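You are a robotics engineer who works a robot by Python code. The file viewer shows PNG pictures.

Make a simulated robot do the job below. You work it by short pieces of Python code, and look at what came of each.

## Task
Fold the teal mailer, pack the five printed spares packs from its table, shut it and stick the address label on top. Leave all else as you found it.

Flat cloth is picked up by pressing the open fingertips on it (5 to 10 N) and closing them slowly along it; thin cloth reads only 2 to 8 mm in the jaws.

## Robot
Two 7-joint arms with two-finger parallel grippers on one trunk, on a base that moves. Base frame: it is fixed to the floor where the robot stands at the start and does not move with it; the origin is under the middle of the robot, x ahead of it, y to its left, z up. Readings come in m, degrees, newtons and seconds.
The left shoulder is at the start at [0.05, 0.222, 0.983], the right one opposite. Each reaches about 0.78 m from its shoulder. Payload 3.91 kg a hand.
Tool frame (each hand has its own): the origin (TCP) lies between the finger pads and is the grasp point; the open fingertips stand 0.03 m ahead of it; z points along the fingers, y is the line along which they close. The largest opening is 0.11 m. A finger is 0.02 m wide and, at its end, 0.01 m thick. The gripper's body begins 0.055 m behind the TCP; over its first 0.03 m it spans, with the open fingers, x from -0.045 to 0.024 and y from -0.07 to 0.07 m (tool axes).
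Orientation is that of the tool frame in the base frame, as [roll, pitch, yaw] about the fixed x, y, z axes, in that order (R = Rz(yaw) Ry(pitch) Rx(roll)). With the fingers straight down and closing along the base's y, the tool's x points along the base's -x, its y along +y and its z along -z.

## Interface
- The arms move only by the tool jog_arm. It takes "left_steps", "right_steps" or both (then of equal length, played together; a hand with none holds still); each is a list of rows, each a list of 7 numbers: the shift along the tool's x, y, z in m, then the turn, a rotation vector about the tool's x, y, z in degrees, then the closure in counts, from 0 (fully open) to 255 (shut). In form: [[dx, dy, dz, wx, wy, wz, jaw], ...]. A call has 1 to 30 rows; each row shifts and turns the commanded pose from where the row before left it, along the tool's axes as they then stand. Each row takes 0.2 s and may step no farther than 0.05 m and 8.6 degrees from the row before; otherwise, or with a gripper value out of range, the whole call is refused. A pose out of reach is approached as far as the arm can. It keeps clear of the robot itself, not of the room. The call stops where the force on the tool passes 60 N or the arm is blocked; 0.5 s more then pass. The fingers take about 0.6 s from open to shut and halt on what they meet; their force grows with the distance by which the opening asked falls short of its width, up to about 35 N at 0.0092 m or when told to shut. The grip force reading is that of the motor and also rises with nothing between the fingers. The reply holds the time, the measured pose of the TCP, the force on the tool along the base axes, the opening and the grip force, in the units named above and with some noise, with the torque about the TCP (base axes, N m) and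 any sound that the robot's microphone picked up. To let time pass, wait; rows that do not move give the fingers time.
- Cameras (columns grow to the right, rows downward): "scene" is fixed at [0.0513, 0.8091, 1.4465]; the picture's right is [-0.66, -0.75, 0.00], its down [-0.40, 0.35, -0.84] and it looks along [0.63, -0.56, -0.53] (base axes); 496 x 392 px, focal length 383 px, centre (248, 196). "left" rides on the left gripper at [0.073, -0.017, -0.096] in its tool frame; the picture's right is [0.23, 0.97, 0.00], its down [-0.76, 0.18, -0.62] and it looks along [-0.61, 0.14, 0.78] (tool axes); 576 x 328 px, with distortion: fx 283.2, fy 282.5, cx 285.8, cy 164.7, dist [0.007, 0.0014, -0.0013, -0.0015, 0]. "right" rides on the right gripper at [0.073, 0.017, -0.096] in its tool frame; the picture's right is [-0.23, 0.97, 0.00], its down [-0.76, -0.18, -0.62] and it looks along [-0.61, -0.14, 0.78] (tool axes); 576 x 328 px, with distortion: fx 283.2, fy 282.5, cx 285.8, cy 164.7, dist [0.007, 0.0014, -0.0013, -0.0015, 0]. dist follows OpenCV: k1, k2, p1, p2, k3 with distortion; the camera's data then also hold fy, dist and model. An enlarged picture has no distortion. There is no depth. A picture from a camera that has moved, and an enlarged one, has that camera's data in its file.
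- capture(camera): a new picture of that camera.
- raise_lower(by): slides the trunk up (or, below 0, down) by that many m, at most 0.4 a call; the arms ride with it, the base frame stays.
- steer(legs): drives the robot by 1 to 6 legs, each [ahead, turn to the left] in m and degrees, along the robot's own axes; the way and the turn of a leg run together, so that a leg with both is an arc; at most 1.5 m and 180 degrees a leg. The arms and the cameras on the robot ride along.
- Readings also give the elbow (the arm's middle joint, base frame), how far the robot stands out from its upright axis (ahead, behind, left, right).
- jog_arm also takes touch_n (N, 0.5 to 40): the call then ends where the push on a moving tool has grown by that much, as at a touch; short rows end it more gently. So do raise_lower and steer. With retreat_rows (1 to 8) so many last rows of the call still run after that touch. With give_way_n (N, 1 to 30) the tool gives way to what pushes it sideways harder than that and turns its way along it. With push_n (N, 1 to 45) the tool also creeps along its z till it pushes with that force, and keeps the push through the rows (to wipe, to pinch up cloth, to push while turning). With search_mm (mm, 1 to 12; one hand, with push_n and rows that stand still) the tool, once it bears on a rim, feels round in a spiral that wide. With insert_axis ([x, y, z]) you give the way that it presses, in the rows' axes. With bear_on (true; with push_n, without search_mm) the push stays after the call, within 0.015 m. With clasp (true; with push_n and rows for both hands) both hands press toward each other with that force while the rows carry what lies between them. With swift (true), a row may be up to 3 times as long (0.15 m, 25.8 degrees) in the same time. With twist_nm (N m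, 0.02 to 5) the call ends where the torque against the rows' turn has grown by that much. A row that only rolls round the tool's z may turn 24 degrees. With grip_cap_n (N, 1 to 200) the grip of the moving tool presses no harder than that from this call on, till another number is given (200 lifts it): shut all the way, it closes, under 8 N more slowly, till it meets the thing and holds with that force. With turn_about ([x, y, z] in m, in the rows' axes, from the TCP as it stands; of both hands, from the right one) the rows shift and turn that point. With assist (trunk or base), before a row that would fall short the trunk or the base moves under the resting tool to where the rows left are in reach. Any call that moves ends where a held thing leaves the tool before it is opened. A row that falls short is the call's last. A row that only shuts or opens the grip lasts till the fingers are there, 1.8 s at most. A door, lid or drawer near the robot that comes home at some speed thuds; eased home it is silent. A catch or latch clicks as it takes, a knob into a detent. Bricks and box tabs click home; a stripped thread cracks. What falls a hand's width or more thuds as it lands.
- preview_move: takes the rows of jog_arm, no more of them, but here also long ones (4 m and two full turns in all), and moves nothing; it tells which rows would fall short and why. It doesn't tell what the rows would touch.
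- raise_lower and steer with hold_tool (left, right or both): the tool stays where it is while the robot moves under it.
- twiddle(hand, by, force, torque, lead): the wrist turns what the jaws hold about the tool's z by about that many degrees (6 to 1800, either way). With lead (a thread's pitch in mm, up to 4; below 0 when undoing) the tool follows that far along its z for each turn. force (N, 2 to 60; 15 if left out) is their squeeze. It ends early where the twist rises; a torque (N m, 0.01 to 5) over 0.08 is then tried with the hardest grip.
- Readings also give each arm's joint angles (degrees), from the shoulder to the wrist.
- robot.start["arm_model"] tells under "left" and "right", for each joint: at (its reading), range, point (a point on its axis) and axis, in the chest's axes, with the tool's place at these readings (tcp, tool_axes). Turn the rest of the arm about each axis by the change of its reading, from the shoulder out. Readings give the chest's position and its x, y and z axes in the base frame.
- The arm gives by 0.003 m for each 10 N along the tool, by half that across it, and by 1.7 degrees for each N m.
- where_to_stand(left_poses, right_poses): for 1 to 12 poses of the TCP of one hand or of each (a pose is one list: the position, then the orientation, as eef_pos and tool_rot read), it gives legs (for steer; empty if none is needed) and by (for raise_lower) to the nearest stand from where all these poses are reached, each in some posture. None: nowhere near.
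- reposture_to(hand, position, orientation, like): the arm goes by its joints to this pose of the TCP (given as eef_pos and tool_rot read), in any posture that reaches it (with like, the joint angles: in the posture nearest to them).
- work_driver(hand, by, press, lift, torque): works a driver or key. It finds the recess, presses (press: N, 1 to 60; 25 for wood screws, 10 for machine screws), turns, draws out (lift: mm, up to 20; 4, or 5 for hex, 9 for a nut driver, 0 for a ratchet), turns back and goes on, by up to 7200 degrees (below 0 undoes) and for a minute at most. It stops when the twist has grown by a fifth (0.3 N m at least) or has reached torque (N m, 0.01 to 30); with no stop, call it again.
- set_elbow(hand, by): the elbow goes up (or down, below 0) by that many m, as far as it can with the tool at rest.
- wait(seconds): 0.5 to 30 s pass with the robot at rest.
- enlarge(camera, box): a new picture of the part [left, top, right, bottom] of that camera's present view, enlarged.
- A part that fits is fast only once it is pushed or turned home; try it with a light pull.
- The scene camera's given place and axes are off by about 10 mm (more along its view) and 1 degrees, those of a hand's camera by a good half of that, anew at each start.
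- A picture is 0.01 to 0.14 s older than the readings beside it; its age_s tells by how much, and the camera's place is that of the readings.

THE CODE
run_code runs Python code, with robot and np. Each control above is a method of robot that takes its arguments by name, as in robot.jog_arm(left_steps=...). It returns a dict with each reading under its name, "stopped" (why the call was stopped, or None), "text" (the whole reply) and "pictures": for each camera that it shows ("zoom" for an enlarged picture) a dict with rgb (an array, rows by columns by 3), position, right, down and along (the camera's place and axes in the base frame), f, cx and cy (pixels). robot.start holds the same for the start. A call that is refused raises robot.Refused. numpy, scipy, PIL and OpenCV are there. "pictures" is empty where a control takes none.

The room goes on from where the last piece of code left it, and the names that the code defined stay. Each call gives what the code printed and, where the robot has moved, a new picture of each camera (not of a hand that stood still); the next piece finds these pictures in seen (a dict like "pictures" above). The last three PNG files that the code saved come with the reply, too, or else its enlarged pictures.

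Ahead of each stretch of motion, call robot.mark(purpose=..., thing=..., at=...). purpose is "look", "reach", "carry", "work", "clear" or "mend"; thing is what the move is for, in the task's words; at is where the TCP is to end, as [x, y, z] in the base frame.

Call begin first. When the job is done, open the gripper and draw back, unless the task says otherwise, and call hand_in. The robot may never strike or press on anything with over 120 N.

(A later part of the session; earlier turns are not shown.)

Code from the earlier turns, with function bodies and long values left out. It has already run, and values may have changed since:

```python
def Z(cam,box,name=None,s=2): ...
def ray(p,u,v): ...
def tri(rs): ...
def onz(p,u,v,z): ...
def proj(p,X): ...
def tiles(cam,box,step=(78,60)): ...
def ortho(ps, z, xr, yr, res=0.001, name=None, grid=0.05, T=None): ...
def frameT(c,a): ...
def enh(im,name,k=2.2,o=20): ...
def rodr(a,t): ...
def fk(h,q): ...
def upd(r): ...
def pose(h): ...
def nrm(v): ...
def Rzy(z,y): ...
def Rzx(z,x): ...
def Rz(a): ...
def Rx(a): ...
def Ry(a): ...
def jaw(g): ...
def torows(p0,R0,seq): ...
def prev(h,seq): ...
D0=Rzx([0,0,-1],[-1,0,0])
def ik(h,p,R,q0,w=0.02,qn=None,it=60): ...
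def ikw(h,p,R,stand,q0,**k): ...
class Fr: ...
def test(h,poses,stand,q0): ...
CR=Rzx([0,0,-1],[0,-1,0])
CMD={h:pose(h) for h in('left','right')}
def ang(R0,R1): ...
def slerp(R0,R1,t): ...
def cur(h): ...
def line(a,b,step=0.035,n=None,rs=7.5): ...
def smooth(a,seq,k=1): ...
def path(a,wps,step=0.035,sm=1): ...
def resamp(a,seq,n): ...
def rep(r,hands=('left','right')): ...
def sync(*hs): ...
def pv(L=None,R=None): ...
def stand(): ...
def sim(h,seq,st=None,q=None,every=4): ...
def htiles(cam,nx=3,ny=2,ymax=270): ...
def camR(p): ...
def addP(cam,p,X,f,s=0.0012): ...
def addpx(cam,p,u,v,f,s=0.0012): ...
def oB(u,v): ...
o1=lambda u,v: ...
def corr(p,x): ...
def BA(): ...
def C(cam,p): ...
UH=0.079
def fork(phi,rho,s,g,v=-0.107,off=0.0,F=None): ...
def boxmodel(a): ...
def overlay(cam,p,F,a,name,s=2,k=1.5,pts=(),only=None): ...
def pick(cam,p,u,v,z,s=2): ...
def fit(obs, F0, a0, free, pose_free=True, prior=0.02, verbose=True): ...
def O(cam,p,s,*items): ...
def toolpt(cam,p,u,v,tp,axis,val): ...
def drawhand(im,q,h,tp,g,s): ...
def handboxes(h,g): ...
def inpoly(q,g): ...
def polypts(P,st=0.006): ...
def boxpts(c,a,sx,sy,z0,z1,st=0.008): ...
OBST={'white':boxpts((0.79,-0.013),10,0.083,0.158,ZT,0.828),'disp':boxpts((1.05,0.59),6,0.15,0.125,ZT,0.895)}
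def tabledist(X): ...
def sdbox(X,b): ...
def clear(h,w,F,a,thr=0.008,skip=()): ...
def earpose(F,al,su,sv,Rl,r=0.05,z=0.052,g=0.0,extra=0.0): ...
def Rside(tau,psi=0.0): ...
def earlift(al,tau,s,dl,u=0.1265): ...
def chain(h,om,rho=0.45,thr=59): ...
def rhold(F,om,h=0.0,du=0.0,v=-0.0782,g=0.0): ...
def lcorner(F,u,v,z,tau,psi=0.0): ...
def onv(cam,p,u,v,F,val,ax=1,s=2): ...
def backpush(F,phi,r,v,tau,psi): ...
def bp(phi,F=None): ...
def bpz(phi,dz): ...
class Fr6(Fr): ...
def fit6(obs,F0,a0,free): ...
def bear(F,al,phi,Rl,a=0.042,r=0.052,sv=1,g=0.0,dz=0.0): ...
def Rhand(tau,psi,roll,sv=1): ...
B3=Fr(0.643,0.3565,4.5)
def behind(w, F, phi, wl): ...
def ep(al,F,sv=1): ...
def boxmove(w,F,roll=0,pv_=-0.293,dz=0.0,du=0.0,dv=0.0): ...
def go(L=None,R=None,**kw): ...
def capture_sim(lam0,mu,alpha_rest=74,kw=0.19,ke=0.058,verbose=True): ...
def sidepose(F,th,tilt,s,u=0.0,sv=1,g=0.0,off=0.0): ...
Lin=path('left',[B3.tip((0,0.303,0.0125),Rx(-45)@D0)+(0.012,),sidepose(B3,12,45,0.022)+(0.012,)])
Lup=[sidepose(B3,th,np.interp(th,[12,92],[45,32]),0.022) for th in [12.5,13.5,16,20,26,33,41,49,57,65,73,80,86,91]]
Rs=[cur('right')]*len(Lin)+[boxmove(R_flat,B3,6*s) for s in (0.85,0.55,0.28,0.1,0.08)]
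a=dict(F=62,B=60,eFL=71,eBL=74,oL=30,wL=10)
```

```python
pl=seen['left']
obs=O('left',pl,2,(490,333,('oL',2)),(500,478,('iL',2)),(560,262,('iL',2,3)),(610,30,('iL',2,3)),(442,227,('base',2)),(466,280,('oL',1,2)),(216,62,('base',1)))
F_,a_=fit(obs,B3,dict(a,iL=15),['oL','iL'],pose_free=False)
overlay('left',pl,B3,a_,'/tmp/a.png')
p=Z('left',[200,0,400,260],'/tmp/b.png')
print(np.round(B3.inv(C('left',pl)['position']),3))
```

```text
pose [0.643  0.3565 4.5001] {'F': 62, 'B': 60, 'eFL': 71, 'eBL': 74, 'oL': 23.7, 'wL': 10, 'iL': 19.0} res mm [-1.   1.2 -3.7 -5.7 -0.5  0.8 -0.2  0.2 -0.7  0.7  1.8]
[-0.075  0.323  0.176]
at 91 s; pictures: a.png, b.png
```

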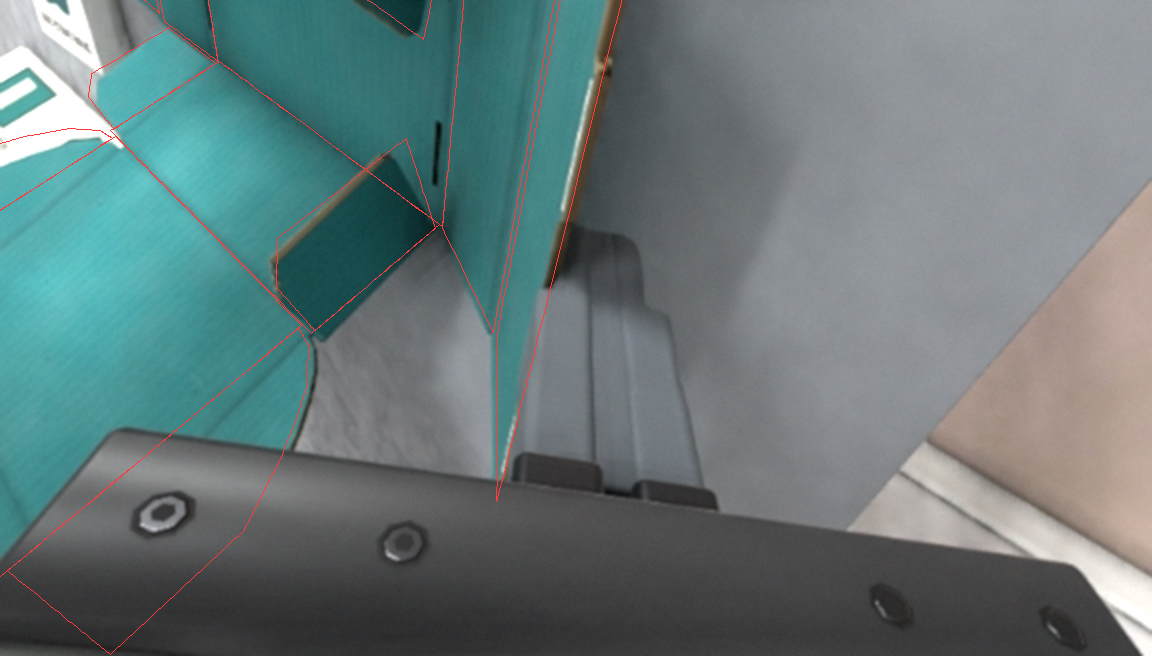

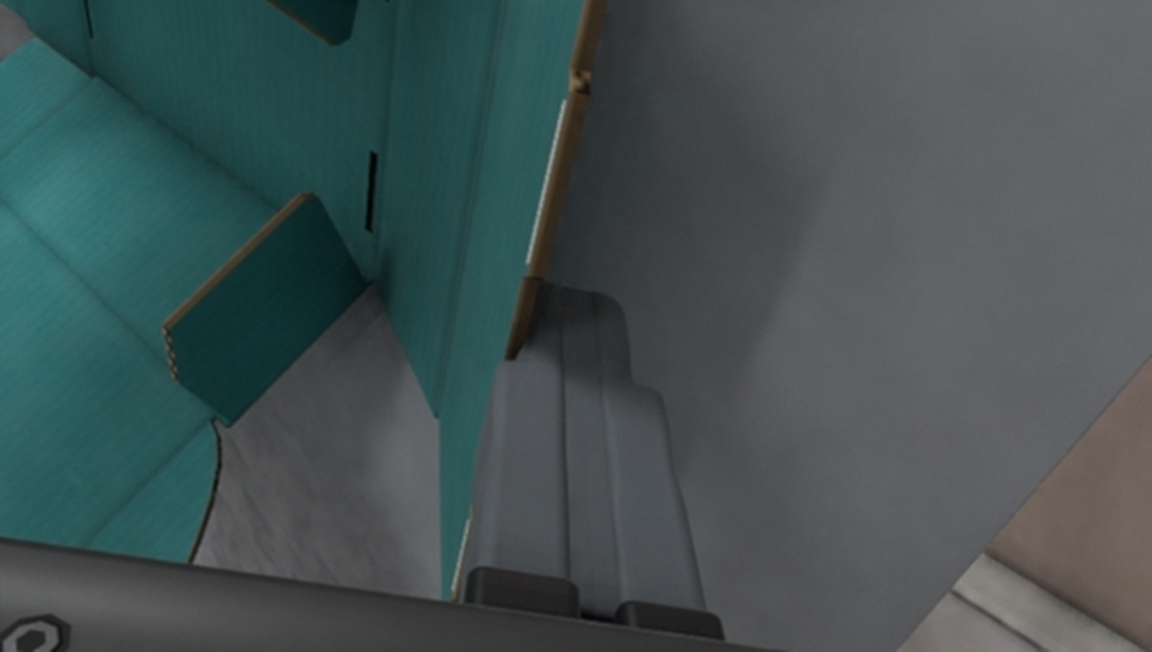

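```python
r=go(Lup[6:])
a=dict(F=62,B=60,eFL=85,eBL=85,oL=80,iL=20,wL=10)
overlay('left',r['pictures']['left'] if 'left' in r['pictures'] else robot.capture(camera='left')['pictures']['left'],B3,a,'/tmp/a.png')
```

```text
t 92.7 stopped: None
  left tcp [0.6307 0.5005 0.9707] tipB [-0.0009  0.1288  0.1447] dev mm [-0.9 -1.4 -0.4] deg 0.6 gap 0.0001 gF 27.2
      F_B [1.2 0.3 0.1] T_B [ 0.05 -0.03 -0.01] q [ 12.  96. -21. 118. 119. -62.  28.] elb [0.38 0.74 1.19]
  >> left joints allow a turn about the tool's z of: [200.0, -180.0]
at 93 s; pictures: scene, left, a.png
```

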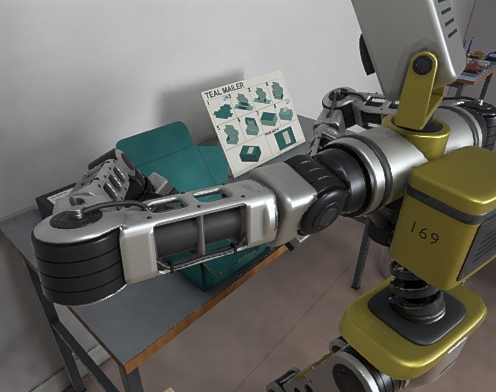

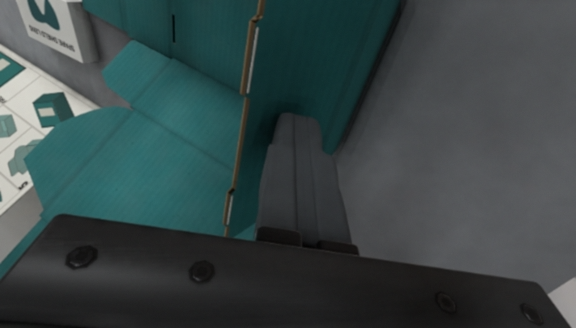

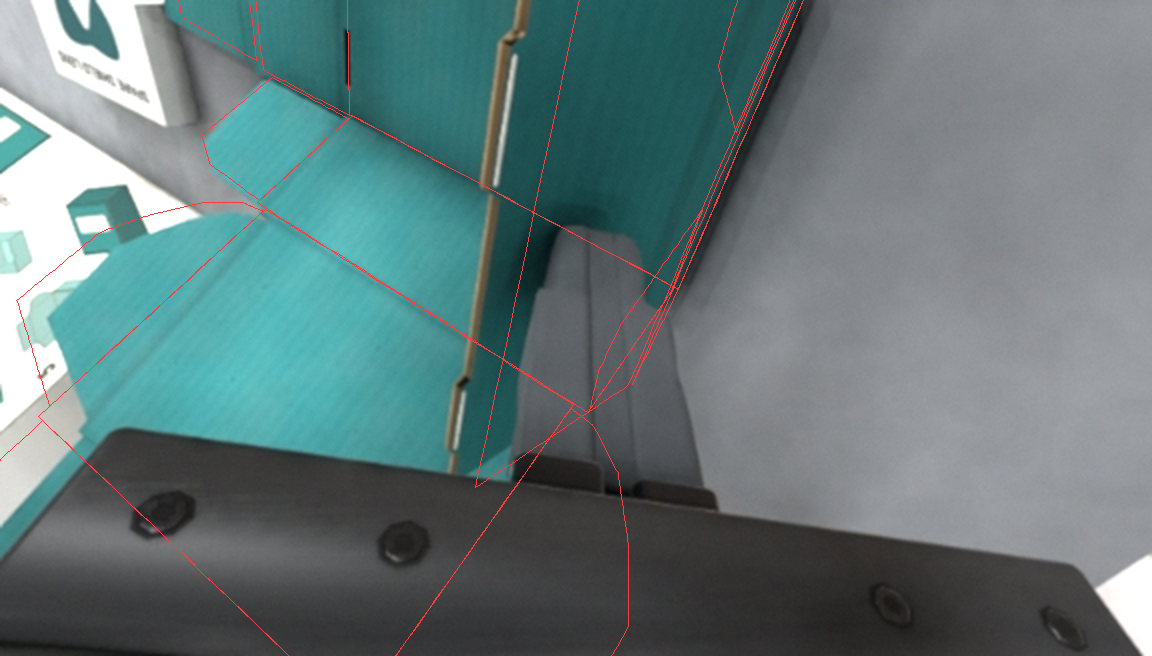

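```python
pl=seen['left']
obs=O('left',pl,2,(492,200,('iL',2,3)),(470,370,('iL',2,3)),(521,15,('iL',2,3)),(760,85,('oL',2,3)),(700,205,('oL',2,3)))
F_,a_=fit(obs,B3,dict(a,iL=30,oL=78),['oL','iL'],pose_free=False)
overlay('left',pl,B3,a_,'/tmp/a.png',only=['oL','iL','base'])
p=Z('left',[200,0,460,260],'/tmp/b.png')
p=Z('scene',[130,200,290,320],'/tmp/c.png')
```

```text
pose [0.643  0.3565 4.5   ] {'F': 62, 'B': 60, 'eFL': 85, 'eBL': 85, 'oL': 80.8, 'iL': 26.3, 'wL': 10} res mm [ 0.4 -0.8  0.4 -1.4  1.4]
at 93 s; pictures: a.png, b.png, c.png
```

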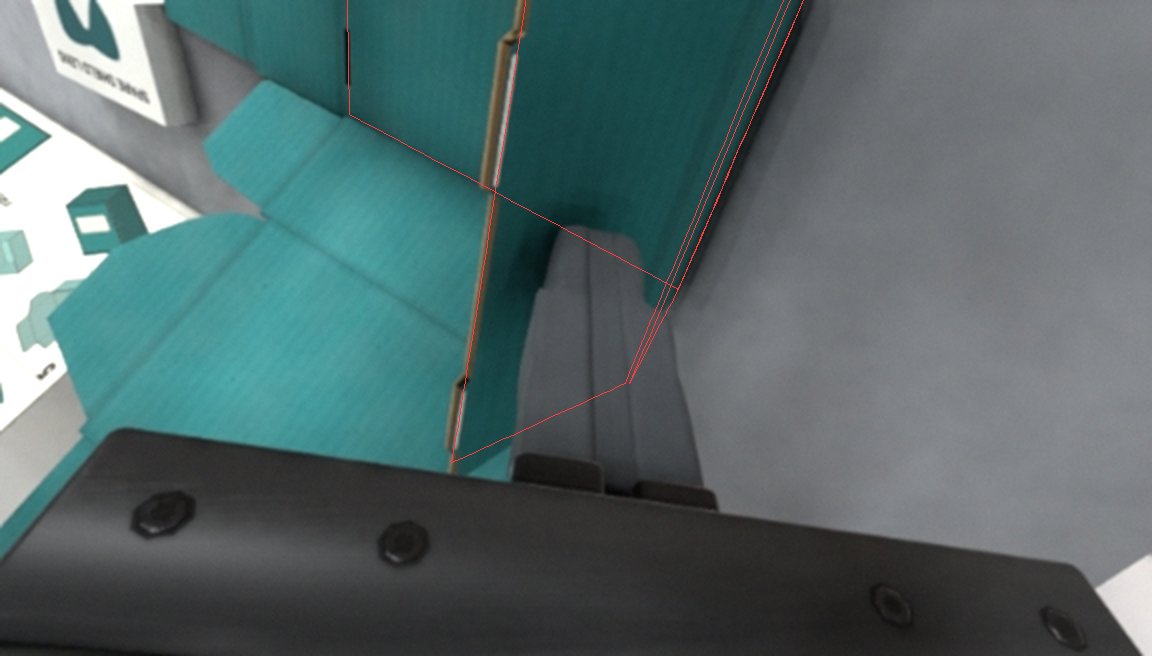

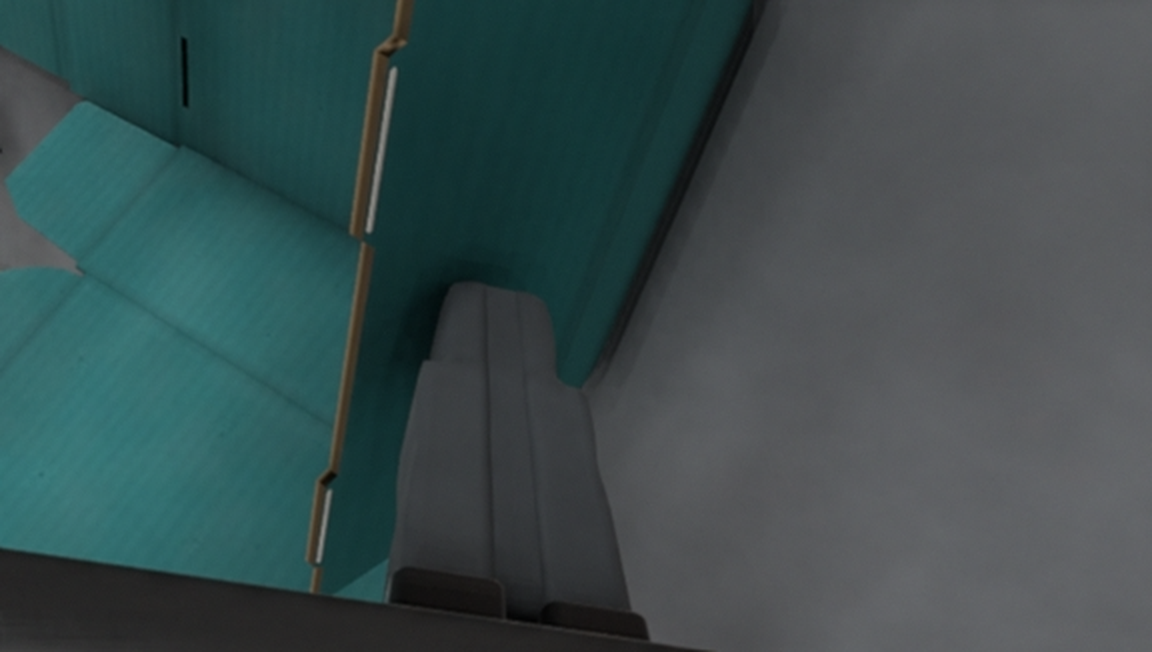

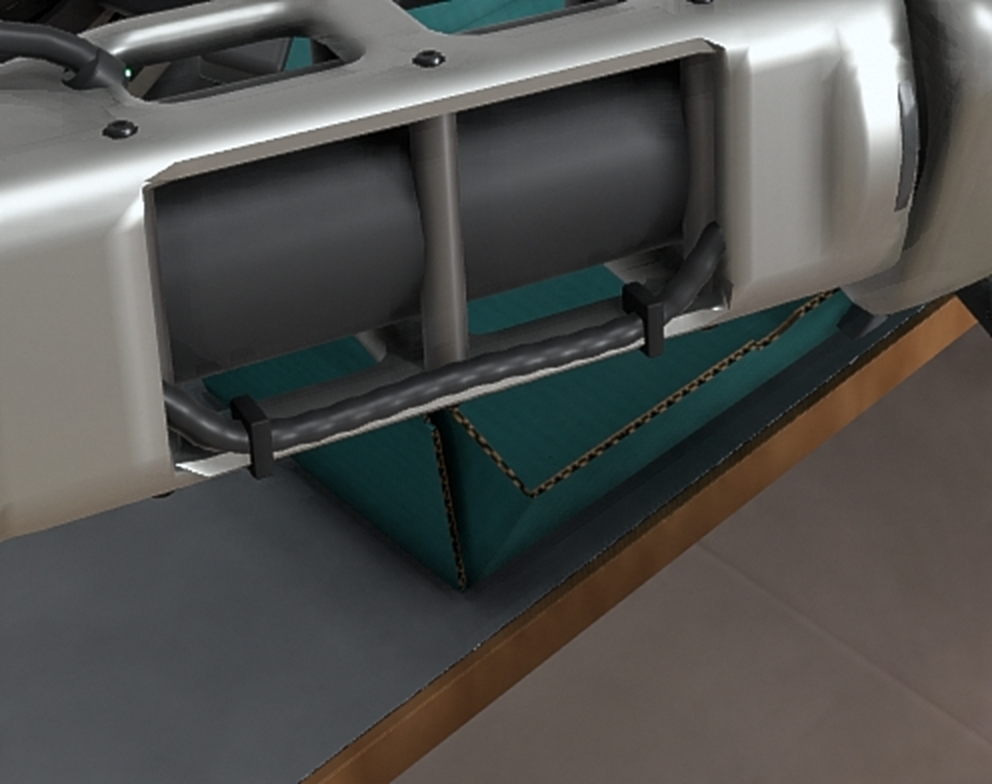

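```python
F=B3
Lw=[F.tip([0,0.124,0.172],Rx(-26)@D0,0.0)+(0.02,),F.tip([0,0.085,0.175],Rx(-12)@D0,0.02),F.tip([0,0.06,0.12],D0,0.06),F.tip([0,0.06,0.007],D0,0.06)]
Ls=path('left',Lw)
rest=dict(F=62,B=60,eFL=72,eBL=76,oL=42,iL=12,wL=10)
for w in Ls: print(np.round(F.inv(w[0]+0.03*w[1][:,2]),3),round(w[2],3),clear('left',w,F,rest))
sim('left',Ls); pv(Ls)
print(list(OBST.keys()))
```

```text
[0.    0.127 0.159] 0.0 []
[-0.     0.12   0.169] 0.0 []
[-0.     0.104  0.173] 0.01 []
[-0.     0.087  0.168] 0.02 []
[-0.     0.072  0.147] 0.04 []
[-0.     0.063  0.12 ] 0.06 []
[-0.     0.06   0.092] 0.06 []
[-0.     0.06   0.063] 0.06 []
[-0.     0.06   0.035] 0.06 []
[-0.     0.06   0.007] 0.06 ['tip+/base 4.0', 'tip-/base 4.0', 'tip+/table 7.0', 'tip-/table 7.0']
   0 e=0.000 [ 12.  93. -16. 119. 115. -67.  33.] elb [0.38 0.74 1.18] d=0.33
   4 e=0.000 [  50.   61.  -42.  125.   83. -104.   66.] elb [0.49 0.68 1.07] d=0.31
   8 e=0.000 [ 44.  55. -58. 120.  65. -95.  67.] elb [0.49 0.66 1.04] d=0.33
   9 e=0.000 [ 41.  55. -60. 117.  62. -91.  66.] elb [0.48 0.66 1.03] d=0.34
10 rows: every row is in reach
['white', 'disp', 'card', 'orange', 'pink']
at 93 s; pictures: scene
```

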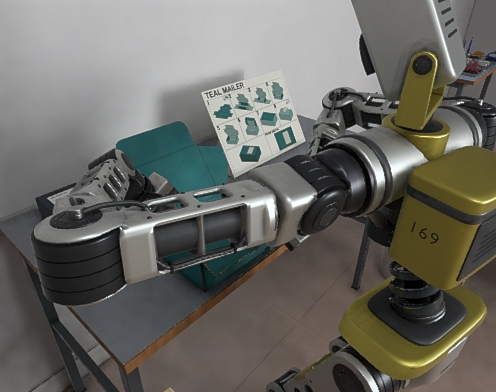

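```python
Lw=[F.tip([0,0.131,0.184],Rx(-26)@D0,0.0)+(0.016,),F.tip([0,0.088,0.183],Rx(-12)@D0,0.01),F.tip([0,0.06,0.12],D0,0.06),F.tip([0,0.06,0.007],D0,0.06)]
Ls=path('left',Lw)
robot.mark(purpose='reach',thing='teal mailer, base (to hold it down)',at=[float(x) for x in Ls[-1][0]])
r=go(Ls)
```

```text
t 95.6 stopped: None
  left tcp [0.6406 0.4145 0.8353] tipB [0.0021 0.0582 0.0048] dev mm [ 2.3 -1.8 -2.2] deg 0.5 gap 0.0599 gF 0.1
      F_B [ 0.4 -0.4  0. ] T_B [ 0.01 -0.   -0.02] q [ 41.  54. -60. 116.  61. -92.  65.] elb [0.48 0.66 1.03]
  >> left joints allow a turn about the tool's z of: [240.0, -120.0]
at 96 s; pictures: scene, left
```

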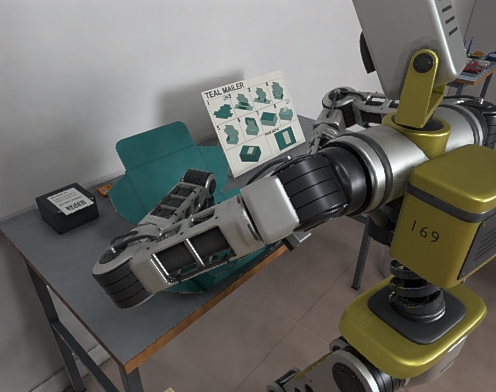

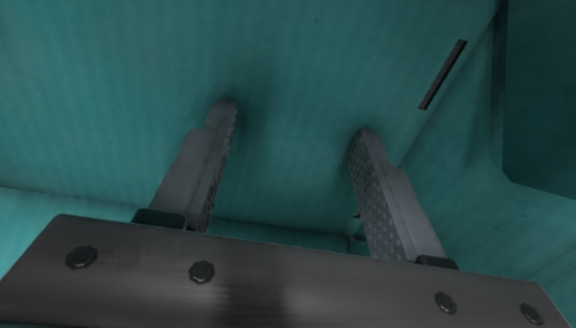

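```python
robot.mark(purpose='work',thing='teal mailer, hold the base down',at=[float(x) for x in F.tip([0,0.06,0.003],D0)[0]])
r=go([cur('left')]*3,push_n=20,bear_on=True)
a=dict(F=62,B=60,eFL=72,eBL=76,oL=42,iL=12,wL=10)
for c_,nm in (('left','a'),('right','b')):
    p=robot.capture(camera=c_)['pictures'][c_]; overlay(c_,p,F,a,f'/tmp/{nm}.png')
p=Z('scene',[100,200,300,330],'/tmp/c.png')
```

```text
t 96.4 stopped: None
  left tcp [0.6408 0.4146 0.8338] tipB [0.0025 0.0578 0.0033] dev mm [ 2.5 -1.7 -3.7] deg 0.6 gap 0.0593 gF 0.1
      F_B [-2.9  2.8 19.3] T_B [-0.38  0.13 -0.04] q [ 41.  54. -59. 116.  61. -90.  64.] elb [0.48 0.66 1.03]
  >> left joints allow a turn about the tool's z of: [240.0, -130.0]
at 96 s; pictures: scene, a.png, b.png, c.png
```

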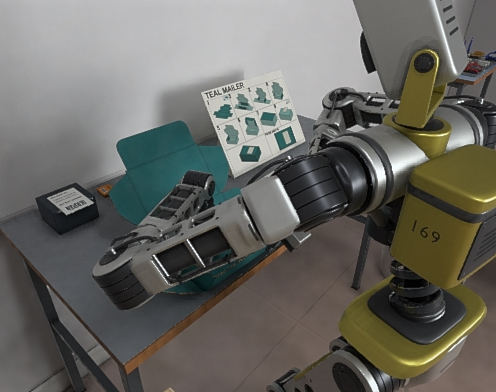

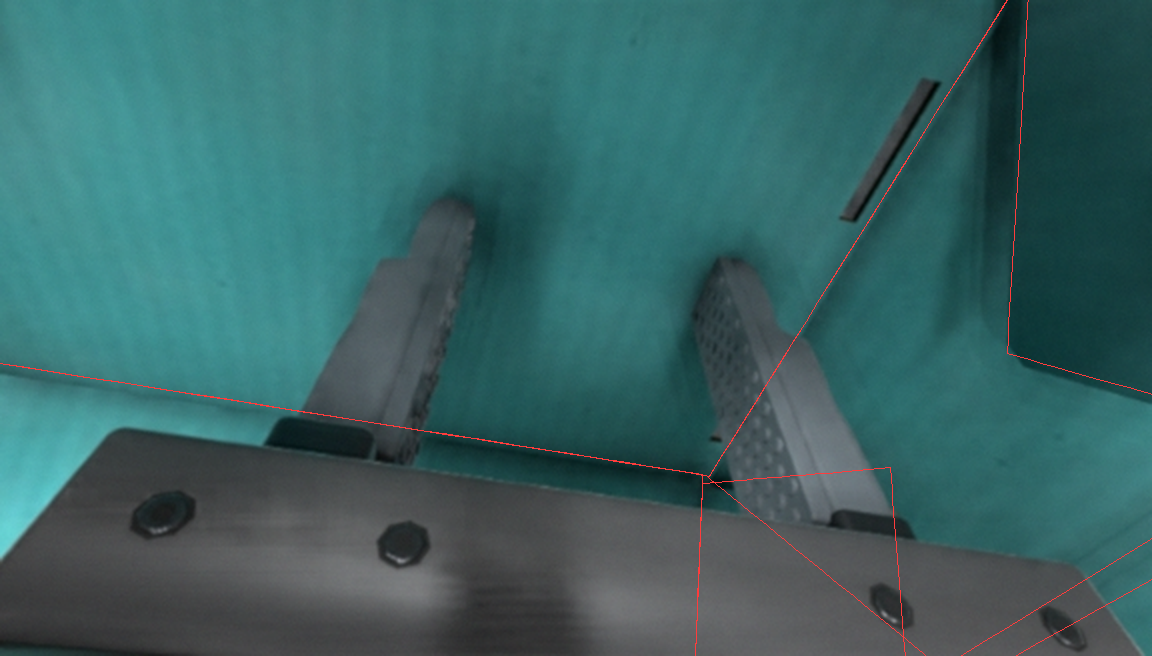

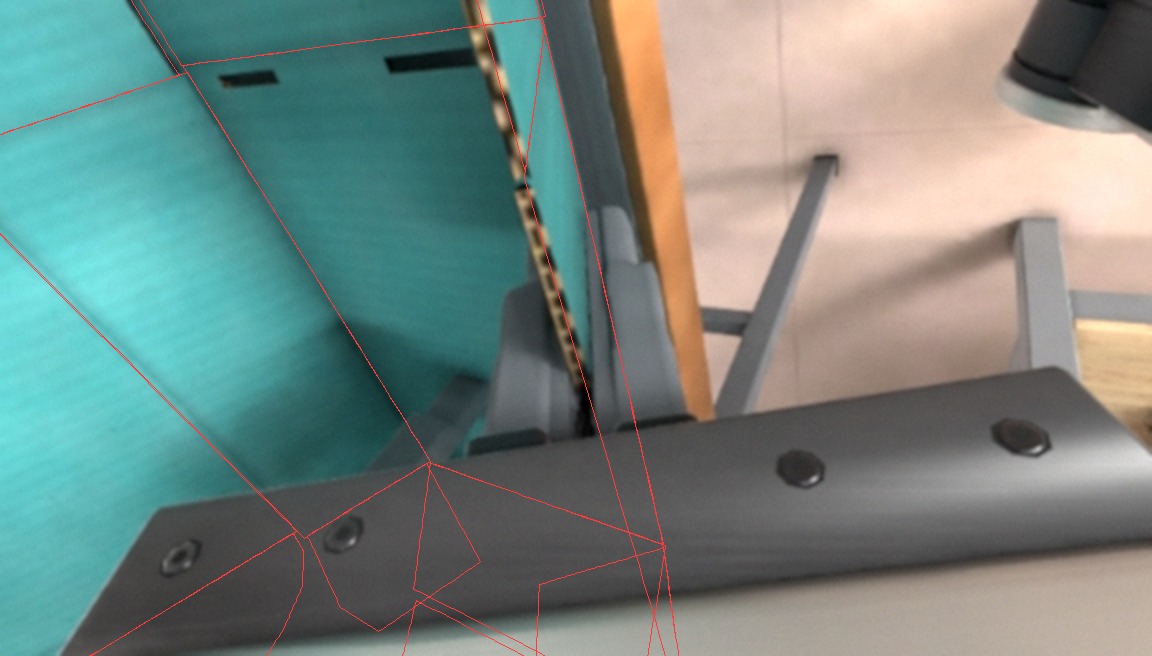

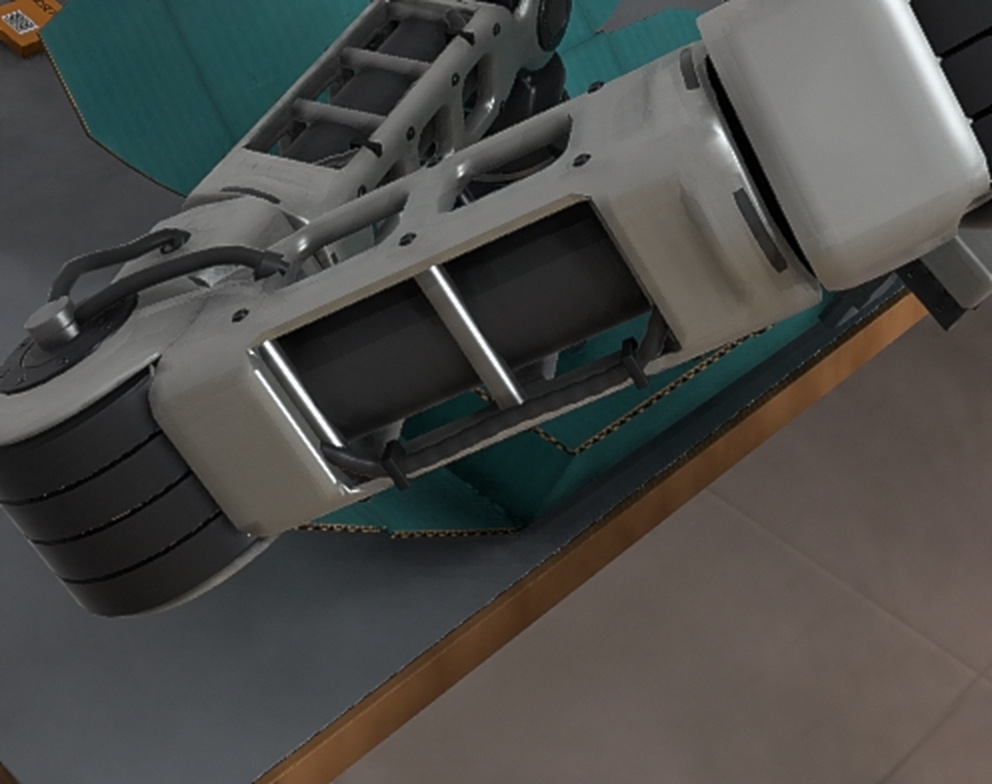

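```python
F=B3
print(np.round(F.inv(CMD['right'][0]+0.03*CMD['right'][1][:,2]),4), np.round(F.R.T@CMD['right'][1],3))
ph=62; f=np.radians(ph); wF=np.array([-np.cos(f),0,np.sin(f)]); nF=np.array([np.sin(f),0,np.cos(f)]); VR=np.array([0,-1.,0])
RlF=Ry(-(90-ph))@CR; H=np.array([-UH,-0.12,0.0015])
def fr_ear(al,g=0.035,r1=0.058,a0=0.0263,off=0.0):
    t=np.radians(al); e=np.array([np.cos(t),np.sin(t)]); m=np.array([-np.sin(t),np.cos(t)])
    if al<=90: c=r1*e-(0.0015+off)*m; Vc=c[0]+0.01; Np=c[1]
    else: c=(r1-0.011)*e-(0.0015+off)*m; Vc=c[0]+0.01; Np=c[1]+0.011
    Np+=(0.005*np.cos(t)-0.002)*min(1,al/15)
    return F.tip(H+a0*wF+Vc*VR+(Np+g/2)*nF,RlF,g)
def wallslide(v,g,pad=-0.005,a0=0.0263): return F.tip(np.array([-UH,v,0.0015])+a0*wF+(pad+g/2)*nF,RlF,g)
R1=[wallslide(-0.0735,0.011),wallslide(-0.08,0.014),wallslide(-0.11,0.022),wallslide(-0.145,0.03),wallslide(-0.175,0.035),fr_ear(0,off=0.003)]
als=[6,14,26,42,58,74,90,106,122,136,148,158,165]
R2=[fr_ear(x) for x in als]
def Lobst():
    p,R,g=cur('left'); X=[]
    for nm,b in handboxes('left',g).items():
        X.append(np.mgrid[b[0]:b[1]:5j,b[2]:b[3]:9j,b[4]:b[5]:6j].reshape(3,-1).T@R.T+p)
    return np.vstack(X)
OBST['Lhand']=Lobst()
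for w,al in zip(R1+R2,[0]*6+als):
    print(al,np.round(F.inv(w[0]+0.03*w[1][:,2]),3),clear('right',w,F,dict(rest,eFR=al),thr=0.012))
q=sim('right',R1+R2); pv(None,R1+R2)
```

```text
[-0.089  -0.0735  0.0268] [[ 0.017 -0.883  0.469]
 [-1.    -0.011  0.016]
 [-0.008 -0.47  -0.883]]
0 [-0.091 -0.073  0.025] ['tip+/F 3.5', 'fin+/F 3.5', 'tip-/F 4.5', 'fin-/F 4.5']
0 [-0.09  -0.08   0.026] ['tip+/F 3.5', 'fin+/F 3.5', 'tip-/F 7.5', 'fin-/F 7.5']
0 [-0.086 -0.11   0.028] ['tip+/F 3.5', 'fin+/F 3.5', 'tip+/eFR 3.5', 'fin+/eFR 3.5']
0 [-0.083 -0.145  0.029] ['tip+/eFR 3.5', 'fin+/eFR 3.5']
0 [-0.08  -0.175  0.031] ['tip+/eFR 3.5', 'fin+/eFR 3.5']
0 [-0.08  -0.188  0.031] ['tip+/eFR 3.0', 'fin+/eFR 3.0']
6 [-0.071 -0.188  0.036] ['tip+/eFR -1.0', 'fin+/eFR -1.1']
14 [-0.062 -0.187  0.04 ] ['tip+/eFR -2.2', 'fin+/eFR -2.2']
26 [-0.052 -0.183  0.045] ['tip+/eFR -1.8', 'fin+/eFR -1.8']
42 [-0.041 -0.174  0.051] ['tip+/eFR -0.8', 'fin+/eFR -0.9']
58 [-0.033 -0.162  0.056] ['tip+/eFR 0.4', 'fin+/eFR -0.3']
74 [-0.028 -0.147  0.059] ['tip+/eFR 1.0', 'fin+/eFR 0.3']
90 [-0.026 -0.132  0.059] ['tip+/eFR -0.0', 'fin+/eFR -0.0']
106 [-0.029 -0.118  0.058] ['tip+/eFR 0.2', 'fin+/eFR -1.9']
122 [-0.034 -0.106  0.055] ['tip+/eFR -0.1', 'fin+/eFR -3.7']
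136 [-0.041 -0.097  0.051] ['tip+/eFR -1.5', 'fin+/eFR -5.2']
148 [-0.049 -0.091  0.047] ['tip+/eFR -2.8', 'fin+/eFR -6.3']
158 [-0.055 -0.087  0.044] ['tip+/F 11.9', 'fin+/F 6.9', 'tip+/eFR -3.9', 'fin+/eFR -7.5']
165 [-0.06  -0.085  0.041] ['tip+/F 6.3', 'fin+/F 1.3', 'tip+/eFR -4.6', 'fin+/eFR -8.7']
   0 e=0.000 [  85.   -8. -116.  114.   48.  -83.   32.] elb [0.57 0.03 1.13] d=0.35
   4 e=0.000 [  90.   11. -123.  128.   42.  -77.   29.] elb [ 0.57 -0.07  1.15] d=0.29
   8 e=0.000 [  94.   14. -121.  126.   46.  -73.   24.] elb [ 0.56 -0.09  1.17] d=0.30
   12 e=0.000 [  94.    5. -116.  116.   53.  -73.   21.] elb [ 0.57 -0.04  1.18] d=0.34
   16 e=0.000 [  91.   -3. -115.  113.   53.  -77.   26.] elb [0.57 0.   1.16] d=0.36
   18 e=0.000 [  90.   -5. -116.  113.   52.  -78.   28.] elb [0.57 0.01 1.15] d=0.36
19 rows: every row is in reach
at 96 s; pictures: scene
```

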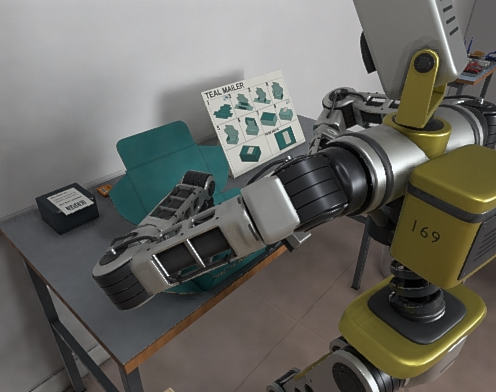

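```python
robot.mark(purpose='work',thing='teal mailer, right front ear',at=[float(x) for x in R2[-1][0]])
R1=[wallslide(-0.0735,0.013,pad=-0.004),wallslide(-0.082,0.016),wallslide(-0.11,0.022),wallslide(-0.145,0.03),wallslide(-0.175,0.035),fr_ear(0,off=0.002)]
r=go(None,R1+R2)
p=robot.capture(camera='right')['pictures']['right']; overlay('right',p,F,dict(rest,F=52,eFR=160),'/tmp/a.png')
```

```text
t 101.5 stopped: None
  right tcp [0.5748 0.2655 0.8679] tipB [-0.0608 -0.0854  0.0411] dev mm [-0.8 -0.4 -0.3] deg 0.6 gap 0.0343 gF 0.1
      F_B [-0.1  0.6  0.8] T_B [-0.03  0.03  0.  ] q [  90.   -5. -115.  113.   52.  -79.   28.] elb [0.58 0.01 1.15]
  >> right joints allow a turn about the tool's z of: [210.0, -130.0]
at 102 s; pictures: scene, right, a.png
```

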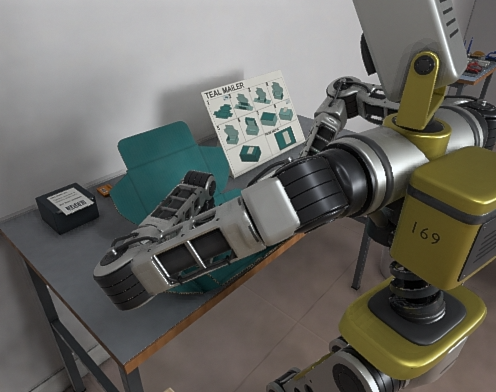

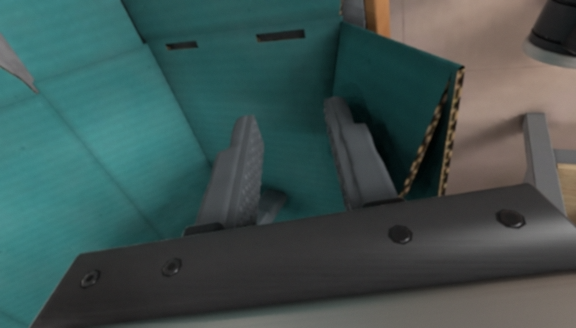

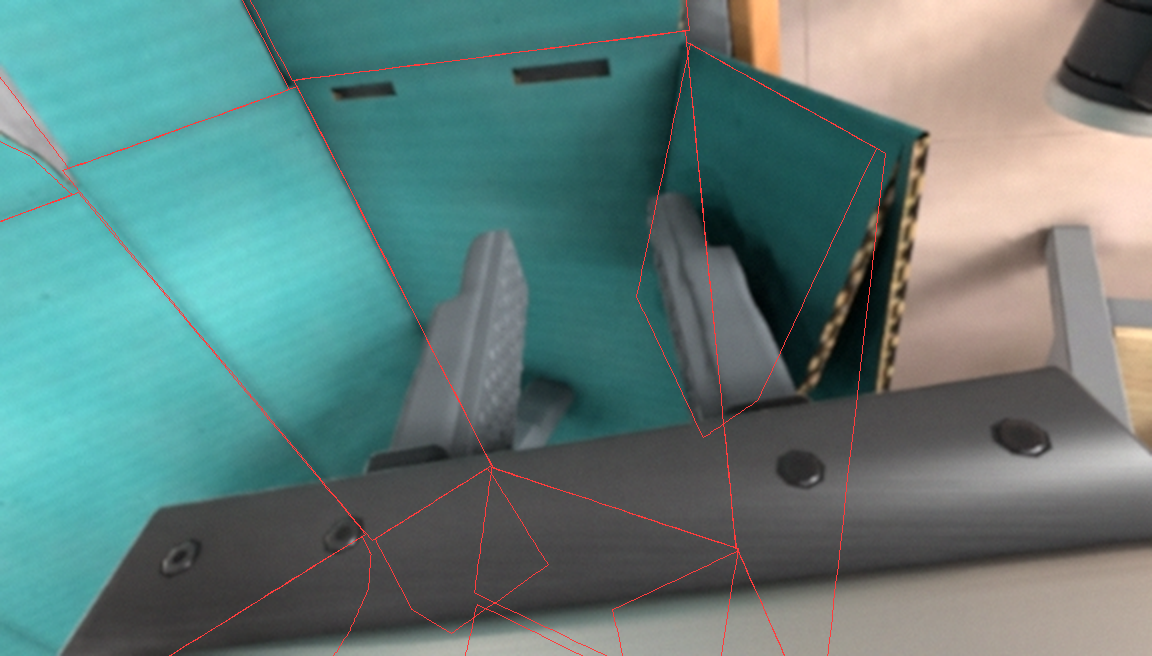

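```python
pr=p
obs=O('right',pr,2,(925,133,('F',1)),(884,385,('F',1,2)),(808,388,('eFR',3,4)),(860,262,('eFR',3,4)),(294,81,('base',1)),(67,167,('eBR',4)),(78,192,('B',1)),(363,91,(0.0418,-0.1164,0.003)),(561,71,(-0.0418,-0.1164,0.003)),(400,290,('base',1,2)))
F_,a_=fit(obs,F,dict(rest,F=46,eFR=160),['F','eFR','B'])
overlay('right',pr,F_,a_,'/tmp/a.png')
```

```text
pose [0.6436 0.3558 4.3331] {'F': 48.0, 'B': 84.6, 'eFL': 72, 'eBL': 76, 'oL': 42, 'iL': 12, 'wL': 10, 'eFR': 165.2} res mm [-0.3 -0.5 -0.1 -0.   0.1  1.3  0.2 -4.3 -1.2  2.7  0.1  0.7  0.2  0.4  0.1 -0.5]
at 102 s; pictures: a.png
```

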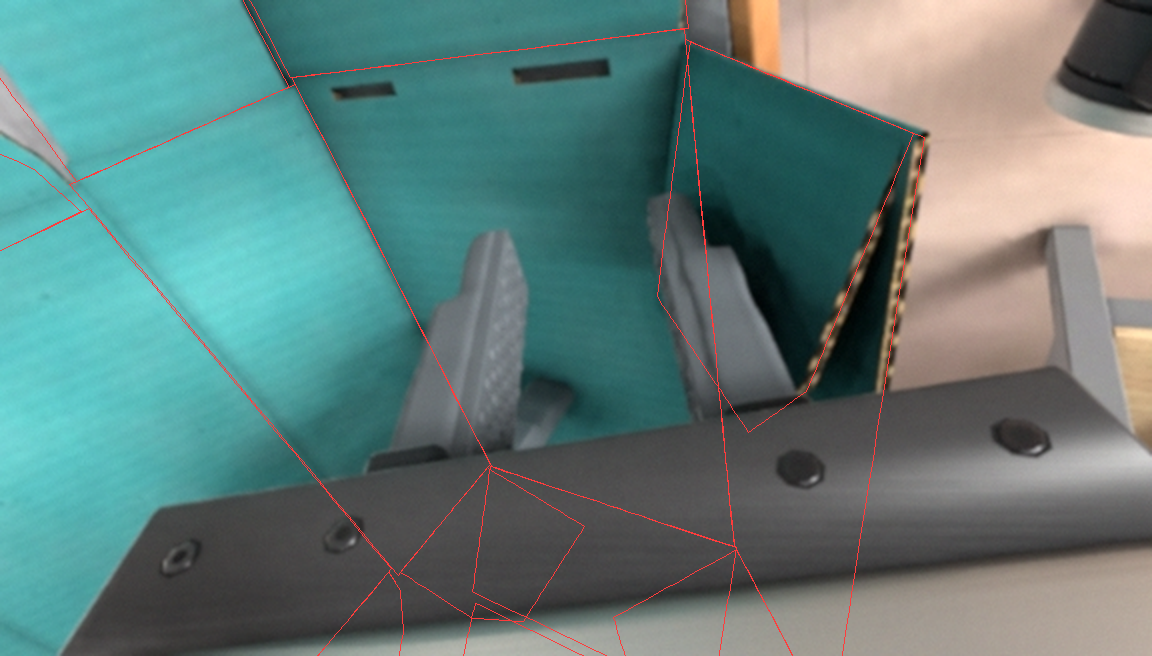

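```python
rest=dict(F=59,B=60,eFL=72,eBL=76,oL=40,iL=12,wL=10,eFR=82)
def touchear(F,al,phi,Rl,a_t,r_t,su=1,sv=-1,g=0.0,off=0.0,h='right'):
    f=np.radians(phi); w=np.array([su*np.cos(f),0,np.sin(f)]); ni=np.array([-su*np.sin(f),0,np.cos(f)]); t=np.radians(al); V=np.array([0,sv,0.])
    e=V*np.cos(t)+ni*np.sin(t); m=-V*np.sin(t)+ni*np.cos(t); H=np.array([su*UH,sv*0.12,0.0015])
    nm='e'+('B' if su>0 else 'F')+('L' if sv>0 else 'R')
    X=polypts(boxmodel({nm[1]:phi,nm:al})[nm]); hb=handboxes(h,g)
    for d in np.arange(0.06,-0.02,-0.0005):
        tip=H+a_t*w+r_t*e-d*m; Xl=(X-(tip-0.03*Rl[:,2]))@Rl
        ds={k:sdbox(Xl,b) for k,b in hb.items()}; k=min(ds,key=lambda k:ds[k].min())
        if ds[k].min()<0.0015+off: break
    c=X[ds[k].argmin()]-H
    return F.tip(tip,Rl,g),(k,round(c@w,3),round(c@e,3),round(d,4))
def Rtilt(z): return Rzx(nrm(np.array(z,float)),np.array([0,-1.,0]))
tb=[(0,60,.040,.064,(0.18,0.66,-0.73)),(4,68,.040,.064,(0.2,0.66,-0.73)),(12,74,.039,.064,(0.24,0.66,-0.73)),(24,74,.038,.063,(0.27,0.64,-0.73)),(40,72,.037,.061,(0.3,0.62,-0.73)),(56,69,.036,.059,(0.32,0.6,-0.74)),(72,66,.036,.057,(0.33,0.56,-0.76)),(90,62,.036,.056,(0.33,0.52,-0.78)),(108,58,.036,.055,(0.32,0.47,-0.82)),(126,55,.036,.055,(0.3,0.42,-0.85)),(142,52,.036,.055,(0.28,0.38,-0.88)),(155,50,.036,.055,(0.26,0.34,-0.9)),(165,48,.036,.055,(0.25,0.32,-0.91))]
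R4=[]
for al,phi,at,rt,z in tb:
    w,info=touchear(F,al,phi,Rtilt(z),at,rt); R4.append(w)
    print(al,phi,info,np.round(F.inv(w[0]+0.03*w[1][:,2]),3),clear('right',w,F,dict(rest,B=phi,eBR=al),thr=0.015,skip=('eBR',)),'| +12:',clear('right',w,F,dict(rest,B=phi+12,eBR=al),thr=0.01,skip=('eBR','B')))
```

```text
0 60 ('fin+', np.float64(0.05), np.float64(0.074), np.float64(0.031)) [ 0.126 -0.184  0.021] ['cam/white 8.0', 'tip+/table 11.8', 'tip-/table 14.2'] | +12: ['cam/white 8.0']
4 68 ('tip+', np.float64(0.053), np.float64(0.074), np.float64(0.0235)) [ 0.112 -0.185  0.031] [] | +12: []
12 74 ('tip+', np.float64(0.051), np.float64(0.074), np.float64(0.02)) [ 0.096 -0.187  0.037] [] | +12: []
24 74 ('tip+', np.float64(0.048), np.float64(0.074), np.float64(0.018)) [ 0.081 -0.185  0.041] [] | +12: []
40 72 ('tip+', np.float64(0.044), np.float64(0.074), np.float64(0.015)) [ 0.064 -0.176  0.045] [] | +12: []
56 69 ('tip+', np.float64(0.033), np.float64(0.066), np.float64(0.013)) [ 0.053 -0.164  0.05 ] [] | +12: []
72 66 ('tip+', np.float64(0.033), np.float64(0.066), np.float64(0.012)) [ 0.048 -0.149  0.055] [] | +12: []
90 62 ('tip+', np.float64(0.039), np.float64(0.06), np.float64(0.01)) [ 0.046 -0.13   0.06 ] [] | +12: []
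108 58 ('tip-', np.float64(0.045), np.float64(0.054), np.float64(0.0085)) [ 0.051 -0.111  0.061] [] | +12: []
126 55 ('tip-', np.float64(0.045), np.float64(0.06), np.float64(0.009)) [ 0.059 -0.095  0.06 ] [] | +12: []
142 52 ('tip-', np.float64(0.045), np.float64(0.06), np.float64(0.008)) [ 0.07  -0.082  0.055] [] | +12: []
155 50 ('tip-', np.float64(0.045), np.float64(0.06), np.float64(0.007)) [ 0.079 -0.073  0.048] [] | +12: []
165 48 ('tip-', np.float64(0.045), np.float64(0.054), np.float64(0.0065)) [ 0.088 -0.069  0.042] ['tip-/B 10.9'] | +12: []
at 102 s; pictures: none, as the robot has not moved
```

```python
def Rtilt(z,k=0.0): return Rzx(nrm(np.array(z,float)),nrm(np.array([-k,-1.,0])))
tb=[(0,60,.042,.064,(0.13,0.60,-0.79),.4),(4,68,.041,.064,(0.17,0.61,-0.77),.4),(12,74,.039,.064,(0.22,0.62,-0.75),.4),(24,74,.038,.063,(0.26,0.62,-0.74),.38),(40,72,.037,.061,(0.3,0.61,-0.73),.35),(56,69,.035,.057,(0.32,0.6,-0.74),.3),(72,66,.034,.055,(0.33,0.56,-0.76),.25),(90,62,.034,.054,(0.33,0.52,-0.78),.2),(108,58,.033,.054,(0.32,0.47,-0.82),.15),(126,55,.032,.054,(0.3,0.42,-0.85),.1),(142,52,.032,.054,(0.28,0.38,-0.88),.05),(155,50,.032,.054,(0.26,0.34,-0.9),0),(166,48,.032,.054,(0.25,0.32,-0.91),0)]
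R4=[]
for al,phi,at,rt,z,k in tb:
    w,info=touchear(F,al,phi,Rtilt(z,k),at,rt); R4.append(w)
    print(al,phi,info[0],[float(x) for x in info[1:]],np.round(F.inv(w[0]+0.03*w[1][:,2]),3),clear('right',w,F,dict(rest,B=phi,eBR=al),thr=0.018,skip=('eBR',)),'| +12:',clear('right',w,F,dict(rest,B=phi+12,eBR=al),thr=0.015,skip=('eBR','B')))
Rk=Rtilt(tb[0][4],tb[0][5]); t0_=F.inv(R4[0][0]+0.03*R4[0][1][:,2])
back=[fr_ear(x) for x in (150,130,108,86)]
pre=F.tip(t0_-0.045*Rk[:,2]+[0.002,-0.006,-0.012],Rk,0)
R3=back+path(back[-1],[F.tip([0.005,-0.175,0.066],Rtilt((0.38,0.2,-0.9),.1),0.01),F.tip([0.07,-0.215,0.056],Rtilt((0.2,0.5,-0.83),.3),0),pre])
for w in R3[3:]: print(np.round(F.inv(w[0]+0.03*w[1][:,2]),3),clear('right',w,F,rest,thr=0.02))
q=sim('right',R3+R4,every=3); pv(None,R3+R4)
print(np.round([F.inv(OBST['white']).min(0),F.inv(OBST['white']).max(0)],3))
```

```text
0 60 fin+ [0.065, 0.074, 0.0325] [ 0.128 -0.184  0.022] ['tip+/table 15.6', 'tip-/table 14.3'] | +12: ['tip-/table 14.3']
4 68 fin+ [0.065, 0.074, 0.028] [ 0.116 -0.186  0.031] [] | +12: []
12 74 fin+ [0.061, 0.074, 0.024] [ 0.1   -0.188  0.036] [] | +12: []
24 74 tip+ [0.057, 0.074, 0.017] [ 0.08  -0.184  0.041] [] | +12: []
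40 72 tip+ [0.051, 0.074, 0.015] [ 0.064 -0.176  0.045] [] | +12: []
56 69 tip+ [0.039, 0.06, 0.014] [ 0.055 -0.163  0.048] [] | +12: []
72 66 tip+ [0.033, 0.06, 0.0135] [ 0.049 -0.15   0.052] [] | +12: []
90 62 tip+ [0.033, 0.066, 0.01] [ 0.047 -0.13   0.057] [] | +12: []
108 58 tip- [0.045, 0.054, 0.0085] [ 0.051 -0.111  0.058] [] | +12: []
126 55 tip- [0.039, 0.06, 0.008] [ 0.058 -0.095  0.055] [] | +12: []
142 52 tip- [0.039, 0.06, 0.007] [ 0.068 -0.082  0.051] [] | +12: []
155 50 tip- [0.039, 0.06, 0.006] [ 0.078 -0.074  0.044] [] | +12: []
166 48 tip- [0.039, 0.048, 0.0065] [ 0.086 -0.069  0.038] ['tip+/B 15.2', 'tip-/B 10.1'] | +12: []
[-0.026 -0.136  0.059] ['tip+/eFR -3.5', 'fin+/eFR -3.9', 'blk+/eFR 17.3', 'tip-/eFR 17.6', 'fin-/eFR 19.0']
[-0.011 -0.155  0.062] ['tip+/eFR 12.7', 'fin+/eFR 15.3']
[ 0.005 -0.173  0.064] []
[ 0.021 -0.185  0.063] []
[ 0.037 -0.195  0.06 ] []
[ 0.054 -0.205  0.058] []
[ 0.073 -0.213  0.055] []
[ 0.097 -0.216  0.05 ] ['tip+/eBR 15.6', 'tip-/eBR 15.2']
[ 0.124 -0.217  0.045] ['tip+/eBR 13.7']
   0 e=0.000 [  91.   -3. -115.  113.   53.  -77.   25.] elb [0.57 0.   1.16] d=0.36
   3 e=0.000 [  94.    6. -116.  116.   53.  -73.   20.] elb [ 0.57 -0.05  1.17] d=0.34
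   6 e=0.000 [  93.   27. -114.  111.   66.  -48.   -1.] elb [ 0.53 -0.15  1.17] d=0.37
   9 e=0.000 [  86.   32. -108.   91.  102.  -40.  -34.] elb [ 0.52 -0.17  1.14] d=0.44
   12 e=0.000 [  76.   19. -100.   62.  119.  -48.  -50.] elb [ 0.54 -0.11  1.09] d=0.52
   15 e=0.000 [  80.   31. -107.   89.  106.  -30.  -38.] elb [ 0.52 -0.17  1.11] d=0.45
   18 e=0.000 [  90.   27. -118.  102.   75.  -22.   -9.] elb [ 0.53 -0.15  1.16] d=0.40
   21 e=0.000 [  94.   12. -118.   95.   77.  -34.   -8.] elb [ 0.56 -0.07  1.17] d=0.43
   24 e=0.000 [  92.    0. -117.   78.   90.  -41.  -23.] elb [ 0.57 -0.02  1.16] d=0.48
25 rows: every row is in reach
[[ 0.069 -0.463  0.   ]
 [ 0.166 -0.297  0.028]]
at 102 s; pictures: scene
```

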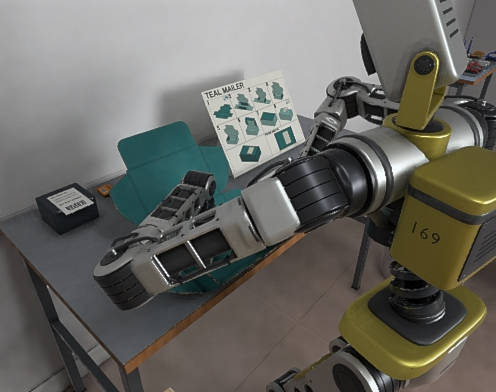

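```python
robot.mark(purpose='reach',thing='teal mailer, right back ear',at=[float(x) for x in pre[0]])
r=go(None,R3)
pr=robot.capture(camera='right')['pictures']['right']; overlay('right',pr,F,rest,'/tmp/a.png')
```

```text
t 104.4 stopped: None
  right tcp [0.7817 0.131  0.8693] tipB [ 0.1248 -0.2176  0.0452] dev mm [ 0.2 -0.7 -0. ] deg 0.7 gap 0.0002 gF 27.5
      F_B [-0.4 -0.7 -0.6] T_B [-0.   -0.04  0.  ] q [ 76.  25. -96.  67. 117. -50. -49.] elb [ 0.53 -0.14  1.1 ]
  >> right joints allow a turn about the tool's z of: [240.0, -120.0]
at 104 s; pictures: scene, right, a.png
```

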